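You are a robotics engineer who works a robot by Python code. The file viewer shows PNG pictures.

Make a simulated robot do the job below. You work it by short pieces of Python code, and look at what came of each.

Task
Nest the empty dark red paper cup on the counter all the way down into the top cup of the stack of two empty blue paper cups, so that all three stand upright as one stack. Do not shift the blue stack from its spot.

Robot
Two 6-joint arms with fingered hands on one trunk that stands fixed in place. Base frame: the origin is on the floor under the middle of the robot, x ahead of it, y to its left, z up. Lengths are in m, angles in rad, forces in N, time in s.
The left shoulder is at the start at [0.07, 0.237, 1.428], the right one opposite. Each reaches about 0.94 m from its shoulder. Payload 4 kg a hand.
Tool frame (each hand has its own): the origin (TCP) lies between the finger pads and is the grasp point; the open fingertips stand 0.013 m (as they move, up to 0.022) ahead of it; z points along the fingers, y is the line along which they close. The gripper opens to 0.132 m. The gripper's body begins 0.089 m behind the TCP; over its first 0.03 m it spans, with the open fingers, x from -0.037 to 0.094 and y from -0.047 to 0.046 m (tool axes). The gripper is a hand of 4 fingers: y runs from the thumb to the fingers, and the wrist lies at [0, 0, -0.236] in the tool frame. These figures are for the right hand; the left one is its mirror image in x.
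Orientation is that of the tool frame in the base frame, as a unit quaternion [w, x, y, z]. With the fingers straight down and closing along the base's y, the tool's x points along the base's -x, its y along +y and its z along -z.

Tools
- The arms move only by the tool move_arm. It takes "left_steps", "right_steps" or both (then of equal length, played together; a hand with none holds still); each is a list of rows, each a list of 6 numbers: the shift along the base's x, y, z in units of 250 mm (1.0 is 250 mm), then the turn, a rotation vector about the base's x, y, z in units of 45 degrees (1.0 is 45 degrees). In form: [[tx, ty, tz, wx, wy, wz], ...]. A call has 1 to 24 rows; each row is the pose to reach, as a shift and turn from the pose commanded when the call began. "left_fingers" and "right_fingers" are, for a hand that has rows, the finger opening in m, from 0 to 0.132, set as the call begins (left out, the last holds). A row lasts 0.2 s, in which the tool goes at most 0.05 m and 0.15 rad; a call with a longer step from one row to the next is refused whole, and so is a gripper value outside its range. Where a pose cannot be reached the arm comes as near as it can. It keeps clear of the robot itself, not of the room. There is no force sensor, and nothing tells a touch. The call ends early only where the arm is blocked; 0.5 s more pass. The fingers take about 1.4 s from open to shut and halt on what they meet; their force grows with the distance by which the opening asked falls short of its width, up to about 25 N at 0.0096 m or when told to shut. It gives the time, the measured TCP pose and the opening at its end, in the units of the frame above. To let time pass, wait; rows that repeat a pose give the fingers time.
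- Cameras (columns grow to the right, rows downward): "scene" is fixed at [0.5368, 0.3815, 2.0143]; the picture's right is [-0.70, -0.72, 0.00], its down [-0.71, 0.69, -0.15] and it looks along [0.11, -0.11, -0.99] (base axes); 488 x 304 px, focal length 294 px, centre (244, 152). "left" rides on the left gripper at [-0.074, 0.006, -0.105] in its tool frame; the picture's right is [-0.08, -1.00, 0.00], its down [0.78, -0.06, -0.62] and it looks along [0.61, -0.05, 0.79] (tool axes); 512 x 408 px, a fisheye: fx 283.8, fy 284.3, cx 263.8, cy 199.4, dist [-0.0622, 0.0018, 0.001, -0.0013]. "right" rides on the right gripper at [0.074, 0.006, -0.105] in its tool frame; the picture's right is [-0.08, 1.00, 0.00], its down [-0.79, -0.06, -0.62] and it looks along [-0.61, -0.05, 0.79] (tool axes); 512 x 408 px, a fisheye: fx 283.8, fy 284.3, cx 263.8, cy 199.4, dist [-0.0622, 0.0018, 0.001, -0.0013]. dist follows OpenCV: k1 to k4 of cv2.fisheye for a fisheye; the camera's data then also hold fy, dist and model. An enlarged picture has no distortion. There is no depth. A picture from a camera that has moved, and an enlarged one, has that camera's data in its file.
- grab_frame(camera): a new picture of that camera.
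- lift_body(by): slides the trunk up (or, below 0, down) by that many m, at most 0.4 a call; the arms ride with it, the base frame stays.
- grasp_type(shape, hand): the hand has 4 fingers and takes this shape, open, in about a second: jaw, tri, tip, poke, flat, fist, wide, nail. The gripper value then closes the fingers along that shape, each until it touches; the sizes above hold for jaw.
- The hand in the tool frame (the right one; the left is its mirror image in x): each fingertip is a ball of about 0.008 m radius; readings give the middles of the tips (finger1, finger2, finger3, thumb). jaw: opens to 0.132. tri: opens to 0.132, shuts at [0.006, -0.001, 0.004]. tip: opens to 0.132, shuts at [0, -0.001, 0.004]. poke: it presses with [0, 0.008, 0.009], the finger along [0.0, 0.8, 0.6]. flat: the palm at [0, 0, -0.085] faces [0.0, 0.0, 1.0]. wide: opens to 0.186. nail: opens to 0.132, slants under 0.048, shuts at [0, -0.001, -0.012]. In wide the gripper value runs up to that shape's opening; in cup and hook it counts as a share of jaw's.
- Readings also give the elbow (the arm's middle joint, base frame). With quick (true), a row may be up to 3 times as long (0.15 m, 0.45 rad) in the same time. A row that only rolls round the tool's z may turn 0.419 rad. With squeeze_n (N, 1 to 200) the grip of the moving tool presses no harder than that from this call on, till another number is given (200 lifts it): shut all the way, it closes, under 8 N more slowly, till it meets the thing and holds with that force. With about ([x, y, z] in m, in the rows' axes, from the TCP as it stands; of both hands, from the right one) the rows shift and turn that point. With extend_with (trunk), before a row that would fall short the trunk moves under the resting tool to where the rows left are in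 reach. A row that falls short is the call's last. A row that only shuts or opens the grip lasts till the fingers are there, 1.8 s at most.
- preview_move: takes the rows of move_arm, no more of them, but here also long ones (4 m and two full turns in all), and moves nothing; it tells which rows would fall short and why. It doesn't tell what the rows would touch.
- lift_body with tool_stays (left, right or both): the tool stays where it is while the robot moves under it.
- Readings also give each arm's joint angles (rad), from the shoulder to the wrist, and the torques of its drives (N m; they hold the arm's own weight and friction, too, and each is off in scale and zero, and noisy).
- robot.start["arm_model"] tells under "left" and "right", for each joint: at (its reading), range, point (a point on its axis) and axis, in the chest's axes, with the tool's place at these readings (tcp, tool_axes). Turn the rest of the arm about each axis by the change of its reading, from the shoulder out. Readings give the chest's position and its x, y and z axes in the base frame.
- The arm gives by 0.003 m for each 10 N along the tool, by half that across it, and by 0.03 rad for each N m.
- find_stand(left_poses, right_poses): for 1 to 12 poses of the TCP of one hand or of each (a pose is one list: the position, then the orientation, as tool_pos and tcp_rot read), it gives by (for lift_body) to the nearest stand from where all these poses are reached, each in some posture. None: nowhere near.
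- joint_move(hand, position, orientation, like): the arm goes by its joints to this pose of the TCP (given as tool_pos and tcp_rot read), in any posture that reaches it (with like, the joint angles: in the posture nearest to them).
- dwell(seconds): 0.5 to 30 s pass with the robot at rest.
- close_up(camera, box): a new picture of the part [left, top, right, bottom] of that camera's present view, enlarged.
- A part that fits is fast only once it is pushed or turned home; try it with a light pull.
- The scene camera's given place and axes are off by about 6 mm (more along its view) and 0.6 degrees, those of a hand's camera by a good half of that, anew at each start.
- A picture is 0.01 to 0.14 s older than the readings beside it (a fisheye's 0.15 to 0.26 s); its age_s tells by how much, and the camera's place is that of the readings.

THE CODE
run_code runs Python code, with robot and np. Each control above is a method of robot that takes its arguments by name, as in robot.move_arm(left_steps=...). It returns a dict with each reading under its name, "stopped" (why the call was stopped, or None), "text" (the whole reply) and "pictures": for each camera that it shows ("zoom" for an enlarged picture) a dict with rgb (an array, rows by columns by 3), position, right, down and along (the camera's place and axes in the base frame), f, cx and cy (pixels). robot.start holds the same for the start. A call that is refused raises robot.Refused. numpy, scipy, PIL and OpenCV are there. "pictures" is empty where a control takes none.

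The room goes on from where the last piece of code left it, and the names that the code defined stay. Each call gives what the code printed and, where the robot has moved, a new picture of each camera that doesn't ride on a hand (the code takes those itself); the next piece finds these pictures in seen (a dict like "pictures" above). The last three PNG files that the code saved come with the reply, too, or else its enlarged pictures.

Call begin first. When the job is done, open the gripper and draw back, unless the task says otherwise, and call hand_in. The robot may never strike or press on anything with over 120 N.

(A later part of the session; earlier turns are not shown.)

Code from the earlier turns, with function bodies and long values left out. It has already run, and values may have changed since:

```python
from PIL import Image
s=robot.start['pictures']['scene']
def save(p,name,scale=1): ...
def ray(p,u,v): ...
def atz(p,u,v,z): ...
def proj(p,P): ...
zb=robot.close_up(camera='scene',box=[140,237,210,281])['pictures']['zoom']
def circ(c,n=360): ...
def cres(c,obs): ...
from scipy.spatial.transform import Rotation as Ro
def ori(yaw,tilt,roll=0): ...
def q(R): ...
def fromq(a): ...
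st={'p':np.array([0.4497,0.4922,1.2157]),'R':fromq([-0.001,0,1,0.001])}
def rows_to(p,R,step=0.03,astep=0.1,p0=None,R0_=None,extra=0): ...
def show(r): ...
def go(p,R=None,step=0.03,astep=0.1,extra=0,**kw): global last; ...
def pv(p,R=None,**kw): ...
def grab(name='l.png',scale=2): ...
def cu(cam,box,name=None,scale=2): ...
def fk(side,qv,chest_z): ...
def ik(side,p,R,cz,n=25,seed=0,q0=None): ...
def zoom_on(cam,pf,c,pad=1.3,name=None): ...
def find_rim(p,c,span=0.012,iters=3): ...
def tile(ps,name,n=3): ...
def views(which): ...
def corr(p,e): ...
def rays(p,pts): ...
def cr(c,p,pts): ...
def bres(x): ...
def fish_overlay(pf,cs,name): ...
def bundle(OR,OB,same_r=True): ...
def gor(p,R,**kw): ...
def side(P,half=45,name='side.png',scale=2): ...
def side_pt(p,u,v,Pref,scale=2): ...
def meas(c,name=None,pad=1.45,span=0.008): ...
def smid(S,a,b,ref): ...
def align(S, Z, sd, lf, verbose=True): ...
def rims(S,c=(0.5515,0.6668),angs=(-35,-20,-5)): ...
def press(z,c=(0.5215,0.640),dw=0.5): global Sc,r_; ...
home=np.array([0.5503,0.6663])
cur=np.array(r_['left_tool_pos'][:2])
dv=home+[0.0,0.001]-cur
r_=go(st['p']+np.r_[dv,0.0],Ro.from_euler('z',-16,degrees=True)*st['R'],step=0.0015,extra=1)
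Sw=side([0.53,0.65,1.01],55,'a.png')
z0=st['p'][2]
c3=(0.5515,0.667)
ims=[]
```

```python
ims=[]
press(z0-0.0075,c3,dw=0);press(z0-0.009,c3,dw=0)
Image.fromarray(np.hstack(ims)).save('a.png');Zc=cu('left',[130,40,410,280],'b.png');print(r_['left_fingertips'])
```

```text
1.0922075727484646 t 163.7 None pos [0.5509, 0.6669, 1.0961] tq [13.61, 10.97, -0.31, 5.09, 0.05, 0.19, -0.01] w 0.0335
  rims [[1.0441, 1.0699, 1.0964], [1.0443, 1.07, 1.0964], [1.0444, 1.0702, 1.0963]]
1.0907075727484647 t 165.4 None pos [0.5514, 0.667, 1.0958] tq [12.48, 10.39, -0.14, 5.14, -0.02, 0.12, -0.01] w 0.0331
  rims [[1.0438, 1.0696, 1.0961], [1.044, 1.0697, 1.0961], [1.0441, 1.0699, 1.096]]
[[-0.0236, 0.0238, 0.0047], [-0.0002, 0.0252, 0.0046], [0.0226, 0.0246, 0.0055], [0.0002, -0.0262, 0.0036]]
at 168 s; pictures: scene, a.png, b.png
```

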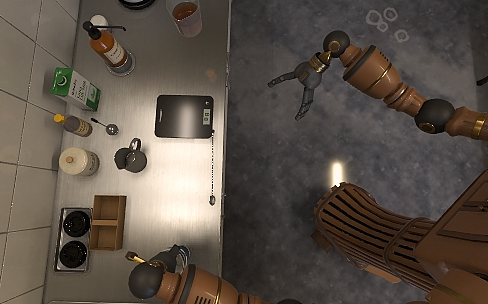

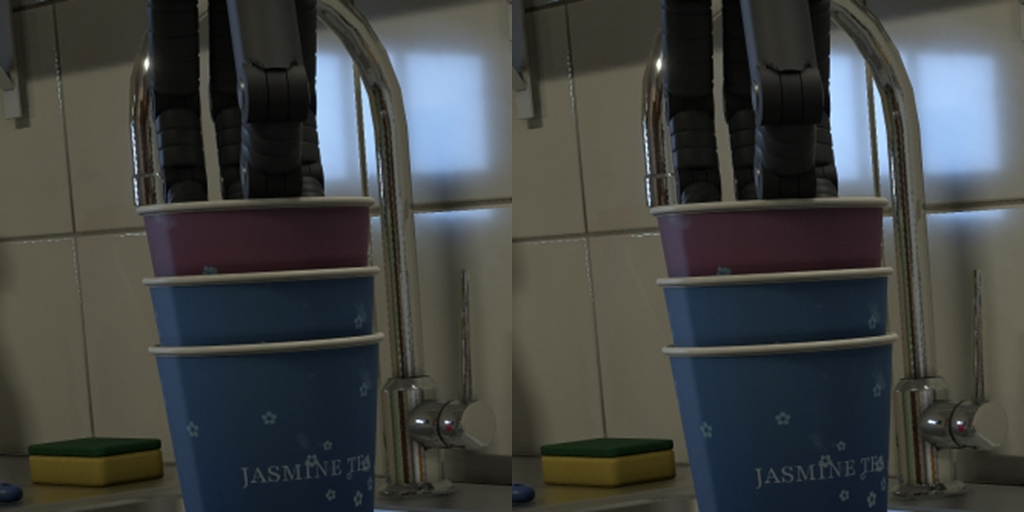

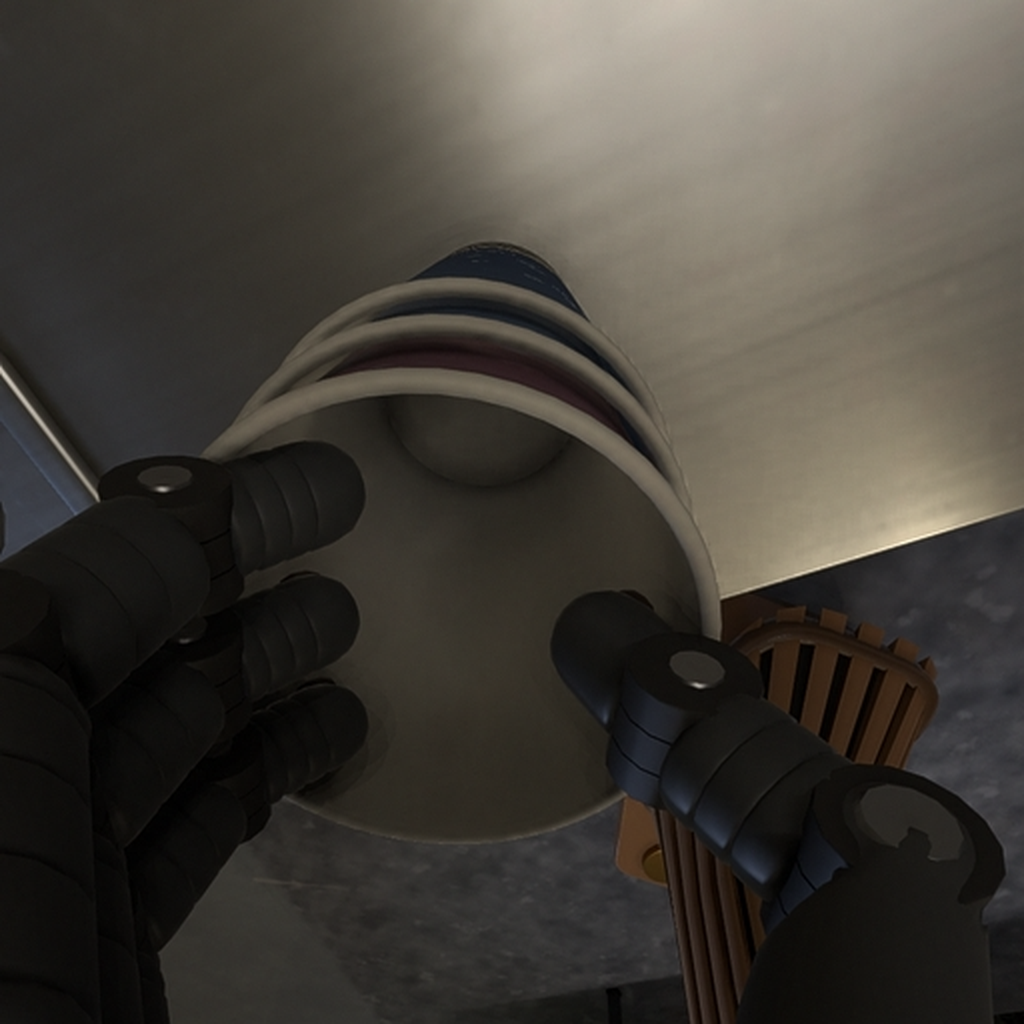

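```python
p0=st['p'].copy()
r_=go([p0[0],p0[1],1.108],step=0.003)
r_=go([p0[0],p0[1],1.135],step=0.006,left_fingers=0.028)
r_=go([0.55,0.675,1.17],ori(40,20),step=0.015,left_fingers=0.132);r_=robot.dwell(seconds=2.0);show(r_)
m,p_,pts_=meas(np.array([0.549,0.668,1.10,0.043]),span=0.010)
Sc=side([0.5515,0.667,1.075],30,'b.png');print(rims(Sc))
Sw=side([0.62,0.61,1.03],60,'a.png')
```

```text
t 173.2 stopped None pos [0.5501, 0.6673, 1.1085] err [-0.0004 -0.0017  0.0005] rot err [0.002 0.004 0.005] w 0.0353
  joints [0.716, 0.805, 0.0, 0.974, 0.524, -1.815, 1.422] tq [16.7, 13.94, -0.55, 7.52, 0.03, 0.1, 0.03] elbow [0.2551, 0.4944, 1.2832] chest [0.0004, 0.0008, 1.4514]
t 174.7 stopped None pos [0.5503, 0.6681, 1.1362] err [-0.0002 -0.0009  0.0012] rot err [-0.001  0.001  0.005] w 0.027
  joints [0.747, 0.819, 0.0, 1.004, 0.524, -1.869, 1.426] tq [17.56, 12.06, -0.28, 6.77, -0.14, 0.07, -0.11] elbow [0.2579, 0.4986, 1.2936] chest [0.0003, 0.0009, 1.4515]
t 176.2 stopped None pos [0.5497, 0.6736, 1.1703] err [-0.0003 -0.0014  0.0003] rot err [-0.001 -0.002  0.002] w 0.1319
  joints [0.387, 1.066, 0.0, 1.422, 0.838, -1.583, 2.103] tq [13.29, 18.26, -0.28, 4.62, -0.11, 0.46, -0.04] elbow [0.1637, 0.5491, 1.3055] chest [-0.0001, 0.0008, 1.4515]
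t 178.2 stopped None pos [0.55, 0.6738, 1.1698] err [ 0.     -0.0012 -0.0002] rot err [-0.005 -0.001 -0.001] w 0.1319
  joints [0.389, 1.066, 0.0, 1.421, 0.838, -1.583, 2.1] tq [12.5, 17.76, -0.69, 5.18, -0.19, 0.42, -0.07] elbow [0.1651, 0.5495, 1.3043] chest [0.0004, 0.0009, 1.4515]
rim [0.546  0.6686 1.1003] 72 rms 0.00013
[[1.0441, 1.0707, 1.0971], [1.0443, 1.0708, 1.0974], [1.0443, 1.0709, 1.0975]]
at 178 s; pictures: scene, l.png, b.png, a.png
```

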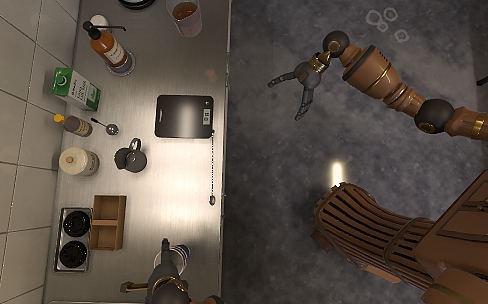

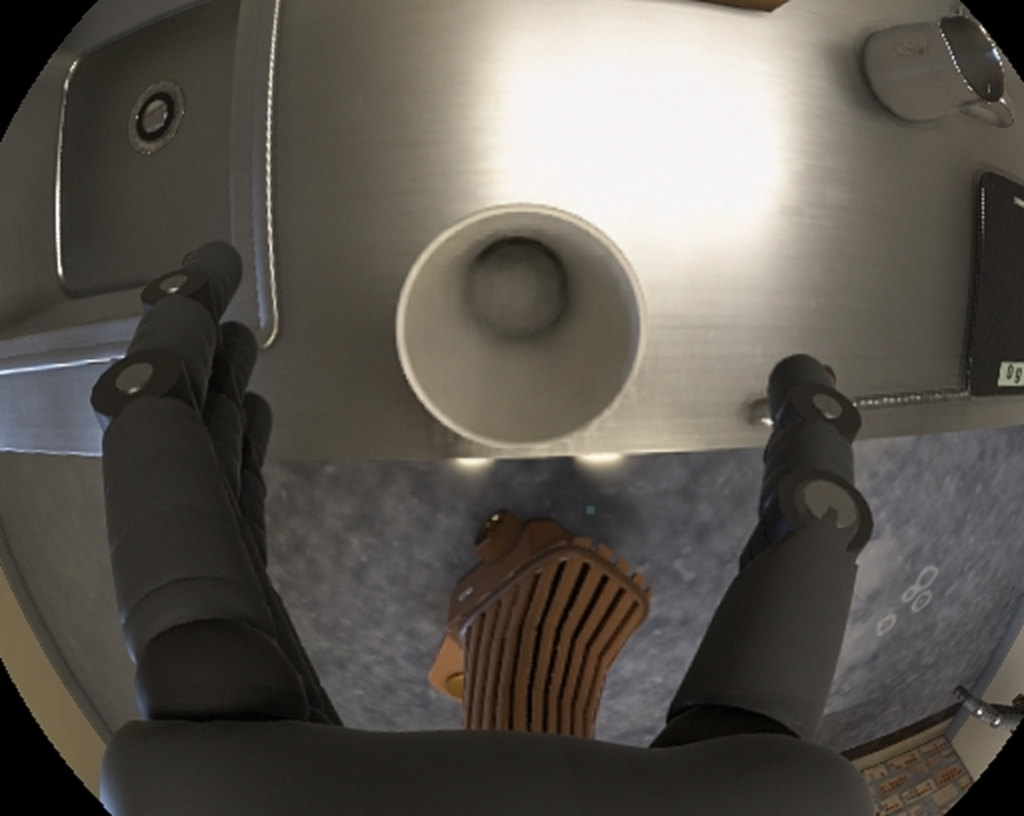

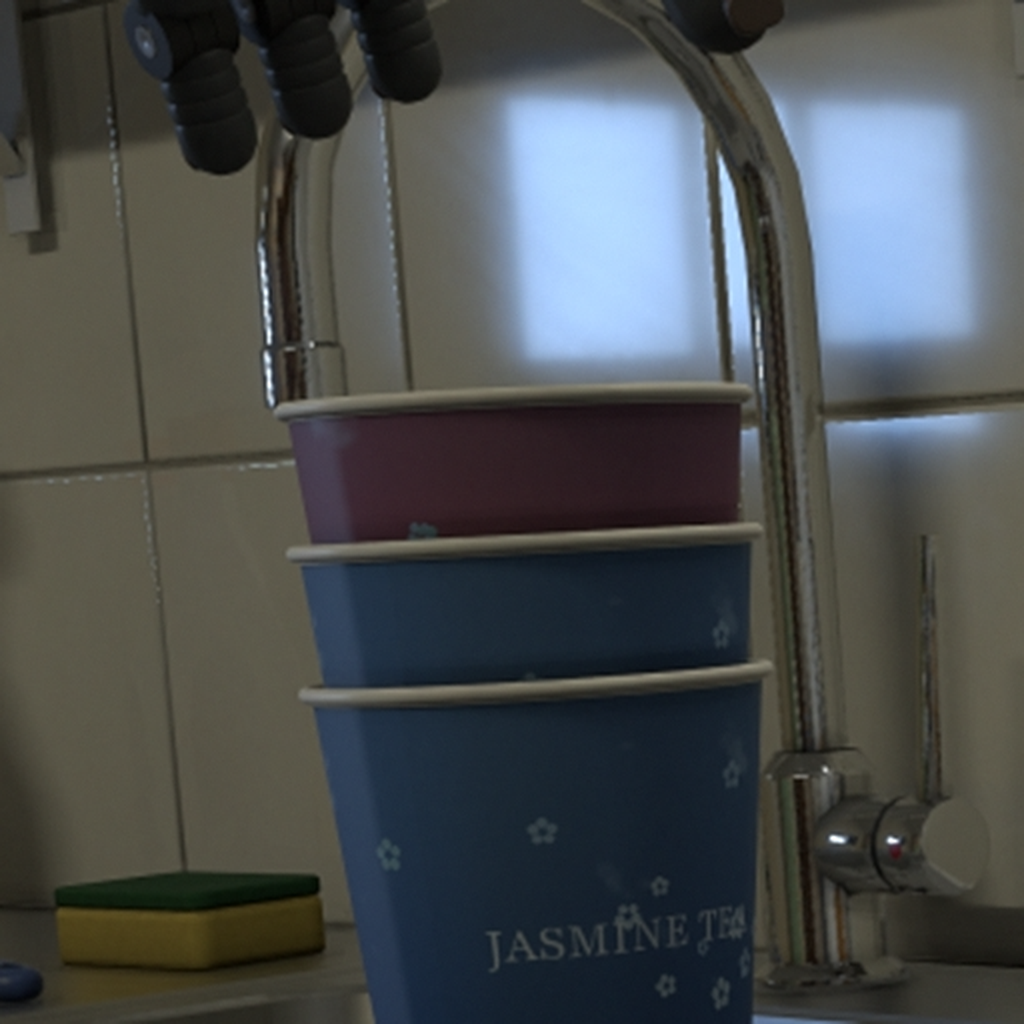

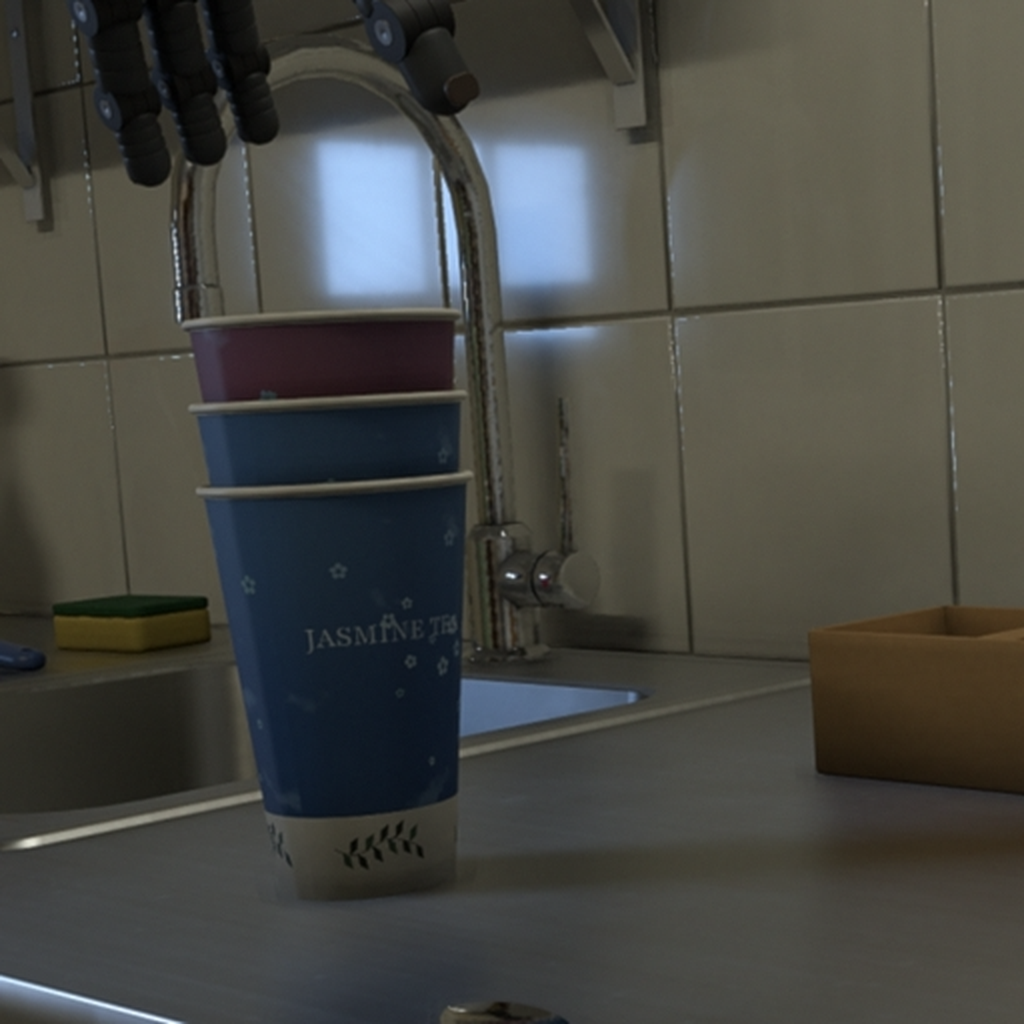

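```python
r_=go([0.55,0.675,1.20],ori(40,26),step=0.015)
pv([0.60,0.46,1.22],ori(25,32))
r_=go([0.60,0.46,1.22],ori(25,32),step=0.025);r_=robot.dwell(seconds=8)
Sc=side([0.5515,0.667,1.075],30,'b.png');print(rims(Sc))
Sw=side([0.55,0.667,1.01],45,'b.png')
zb2=cu('scene',[140,237,210,281])
pts,cc=find_rim(zb2,[0.548,0.671,1.099,0.043],span=0.01);print('now',cc.round(4),len(pts))
pts0,cc0=find_rim(zb,[0.552,0.674,1.065,0.043],span=0.01);print('start',cc0.round(4),len(pts0),'shift',np.linalg.norm(cc[:2]-cc0[:2]).round(4))
Image.fromarray(np.vstack([zb['rgb'],zb2['rgb']])).resize((732,912),Image.LANCZOS).save('a.png')
s2=robot.grab_frame(camera='scene')['pictures']['scene']
Image.fromarray(np.hstack([s['rgb'][:,30:240],s2['rgb'][:,30:240]])).resize((1260,912),Image.LANCZOS).save('c.png')
```

```text
t 179.2 stopped None pos [0.5508, 0.6727, 1.1993] err [ 0.0008 -0.0023 -0.0007] rot err [-0.003  0.002 -0.001] w 0.1319
  joints [0.298, 1.175, 0.0, 1.534, 0.894, -1.491, 2.206] tq [12.39, 19.23, -0.19, 4.03, -0.18, 0.34, -0.07] elbow [0.1434, 0.5673, 1.3264] chest [0.0002, 0.0008, 1.4514]
every row is in reach
left fingertips at the last pose, as now bent (base frame): [[0.589, 0.535, 1.228], [0.571, 0.527, 1.216], [0.554, 0.519, 1.204], [0.634, 0.391, 1.217]]
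t 181.5 stopped None pos [0.6009, 0.4574, 1.22] err [ 0.0009 -0.0026  0.    ] rot err [ 0.001  0.003 -0.002] w 0.1319
  joints [0.452, 0.675, 0.0, 1.927, 0.464, -1.833, 2.117] tq [14.08, 10.29, 0.07, 5.83, -0.21, 0.58, 0.01] elbow [0.2188, 0.4625, 1.2152] chest [0.0003, 0.001, 1.4515]
[[1.0441, 1.0708, 1.0973], [1.0446, 1.0713, 1.0982], [1.0447, 1.0714, 1.0981]]
now [0.5522 0.6778 1.099  0.0435] 68
start [0.5532 0.6736 1.065  0.0434] 72 shift 0.0044
at 189 s; pictures: scene, b.png, a.png, c.png
```

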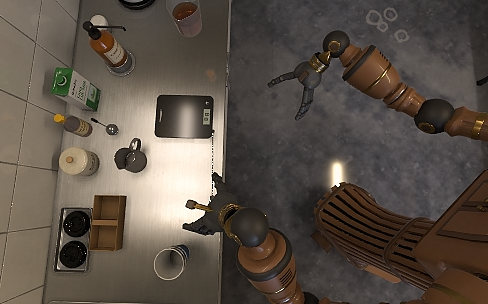

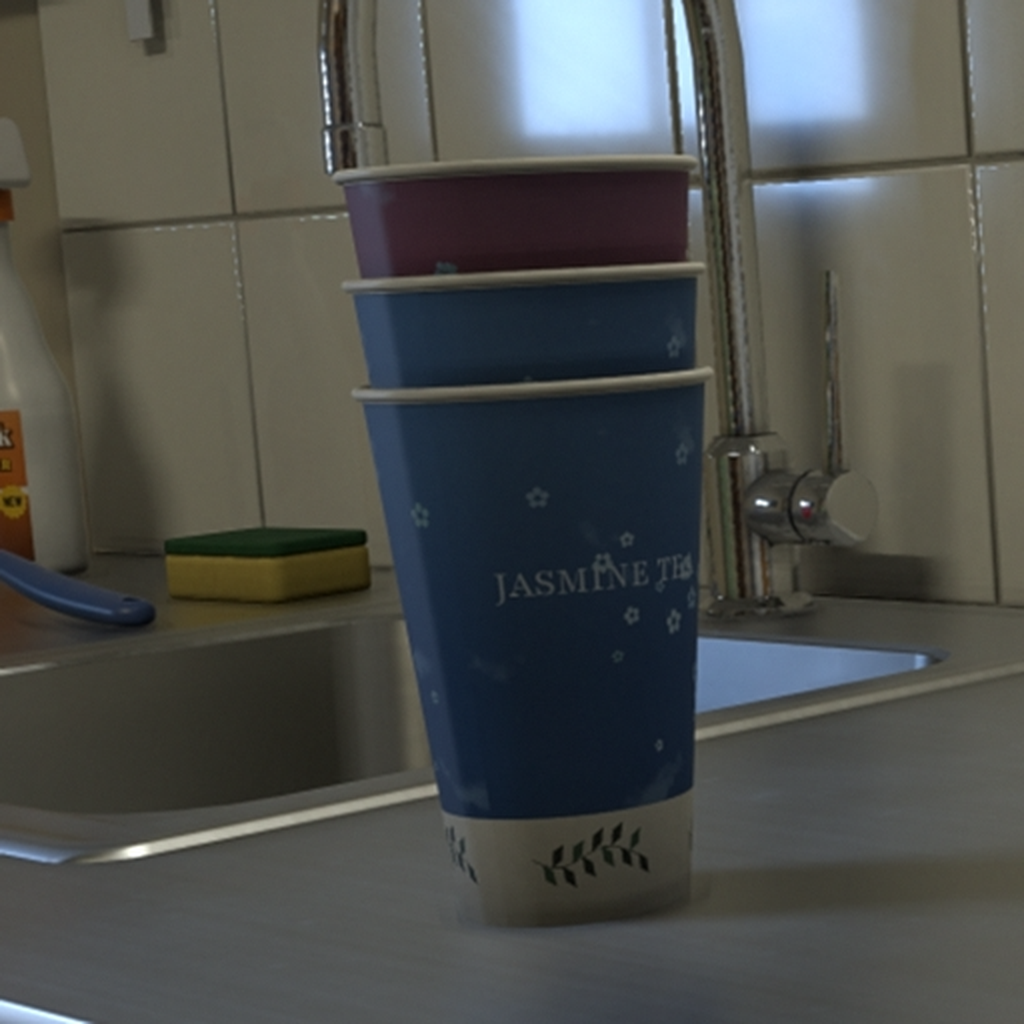

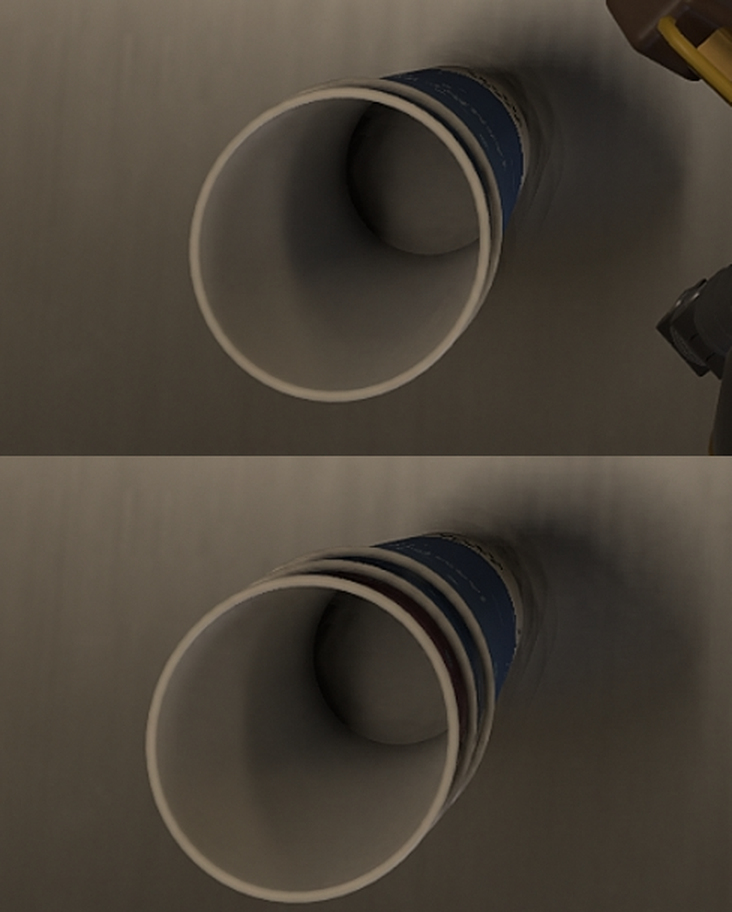

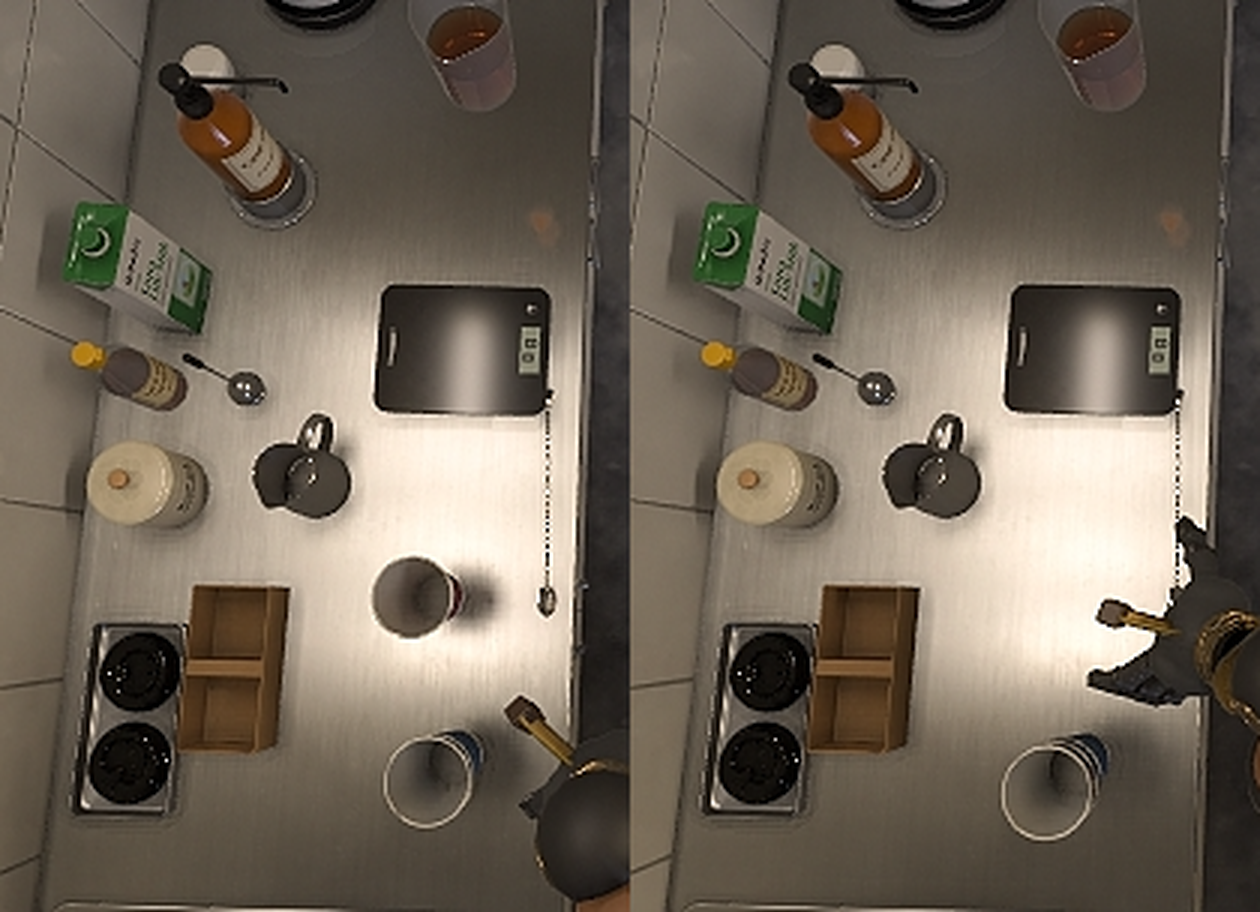

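Request:
hand_in()

```text
Handed in.
```

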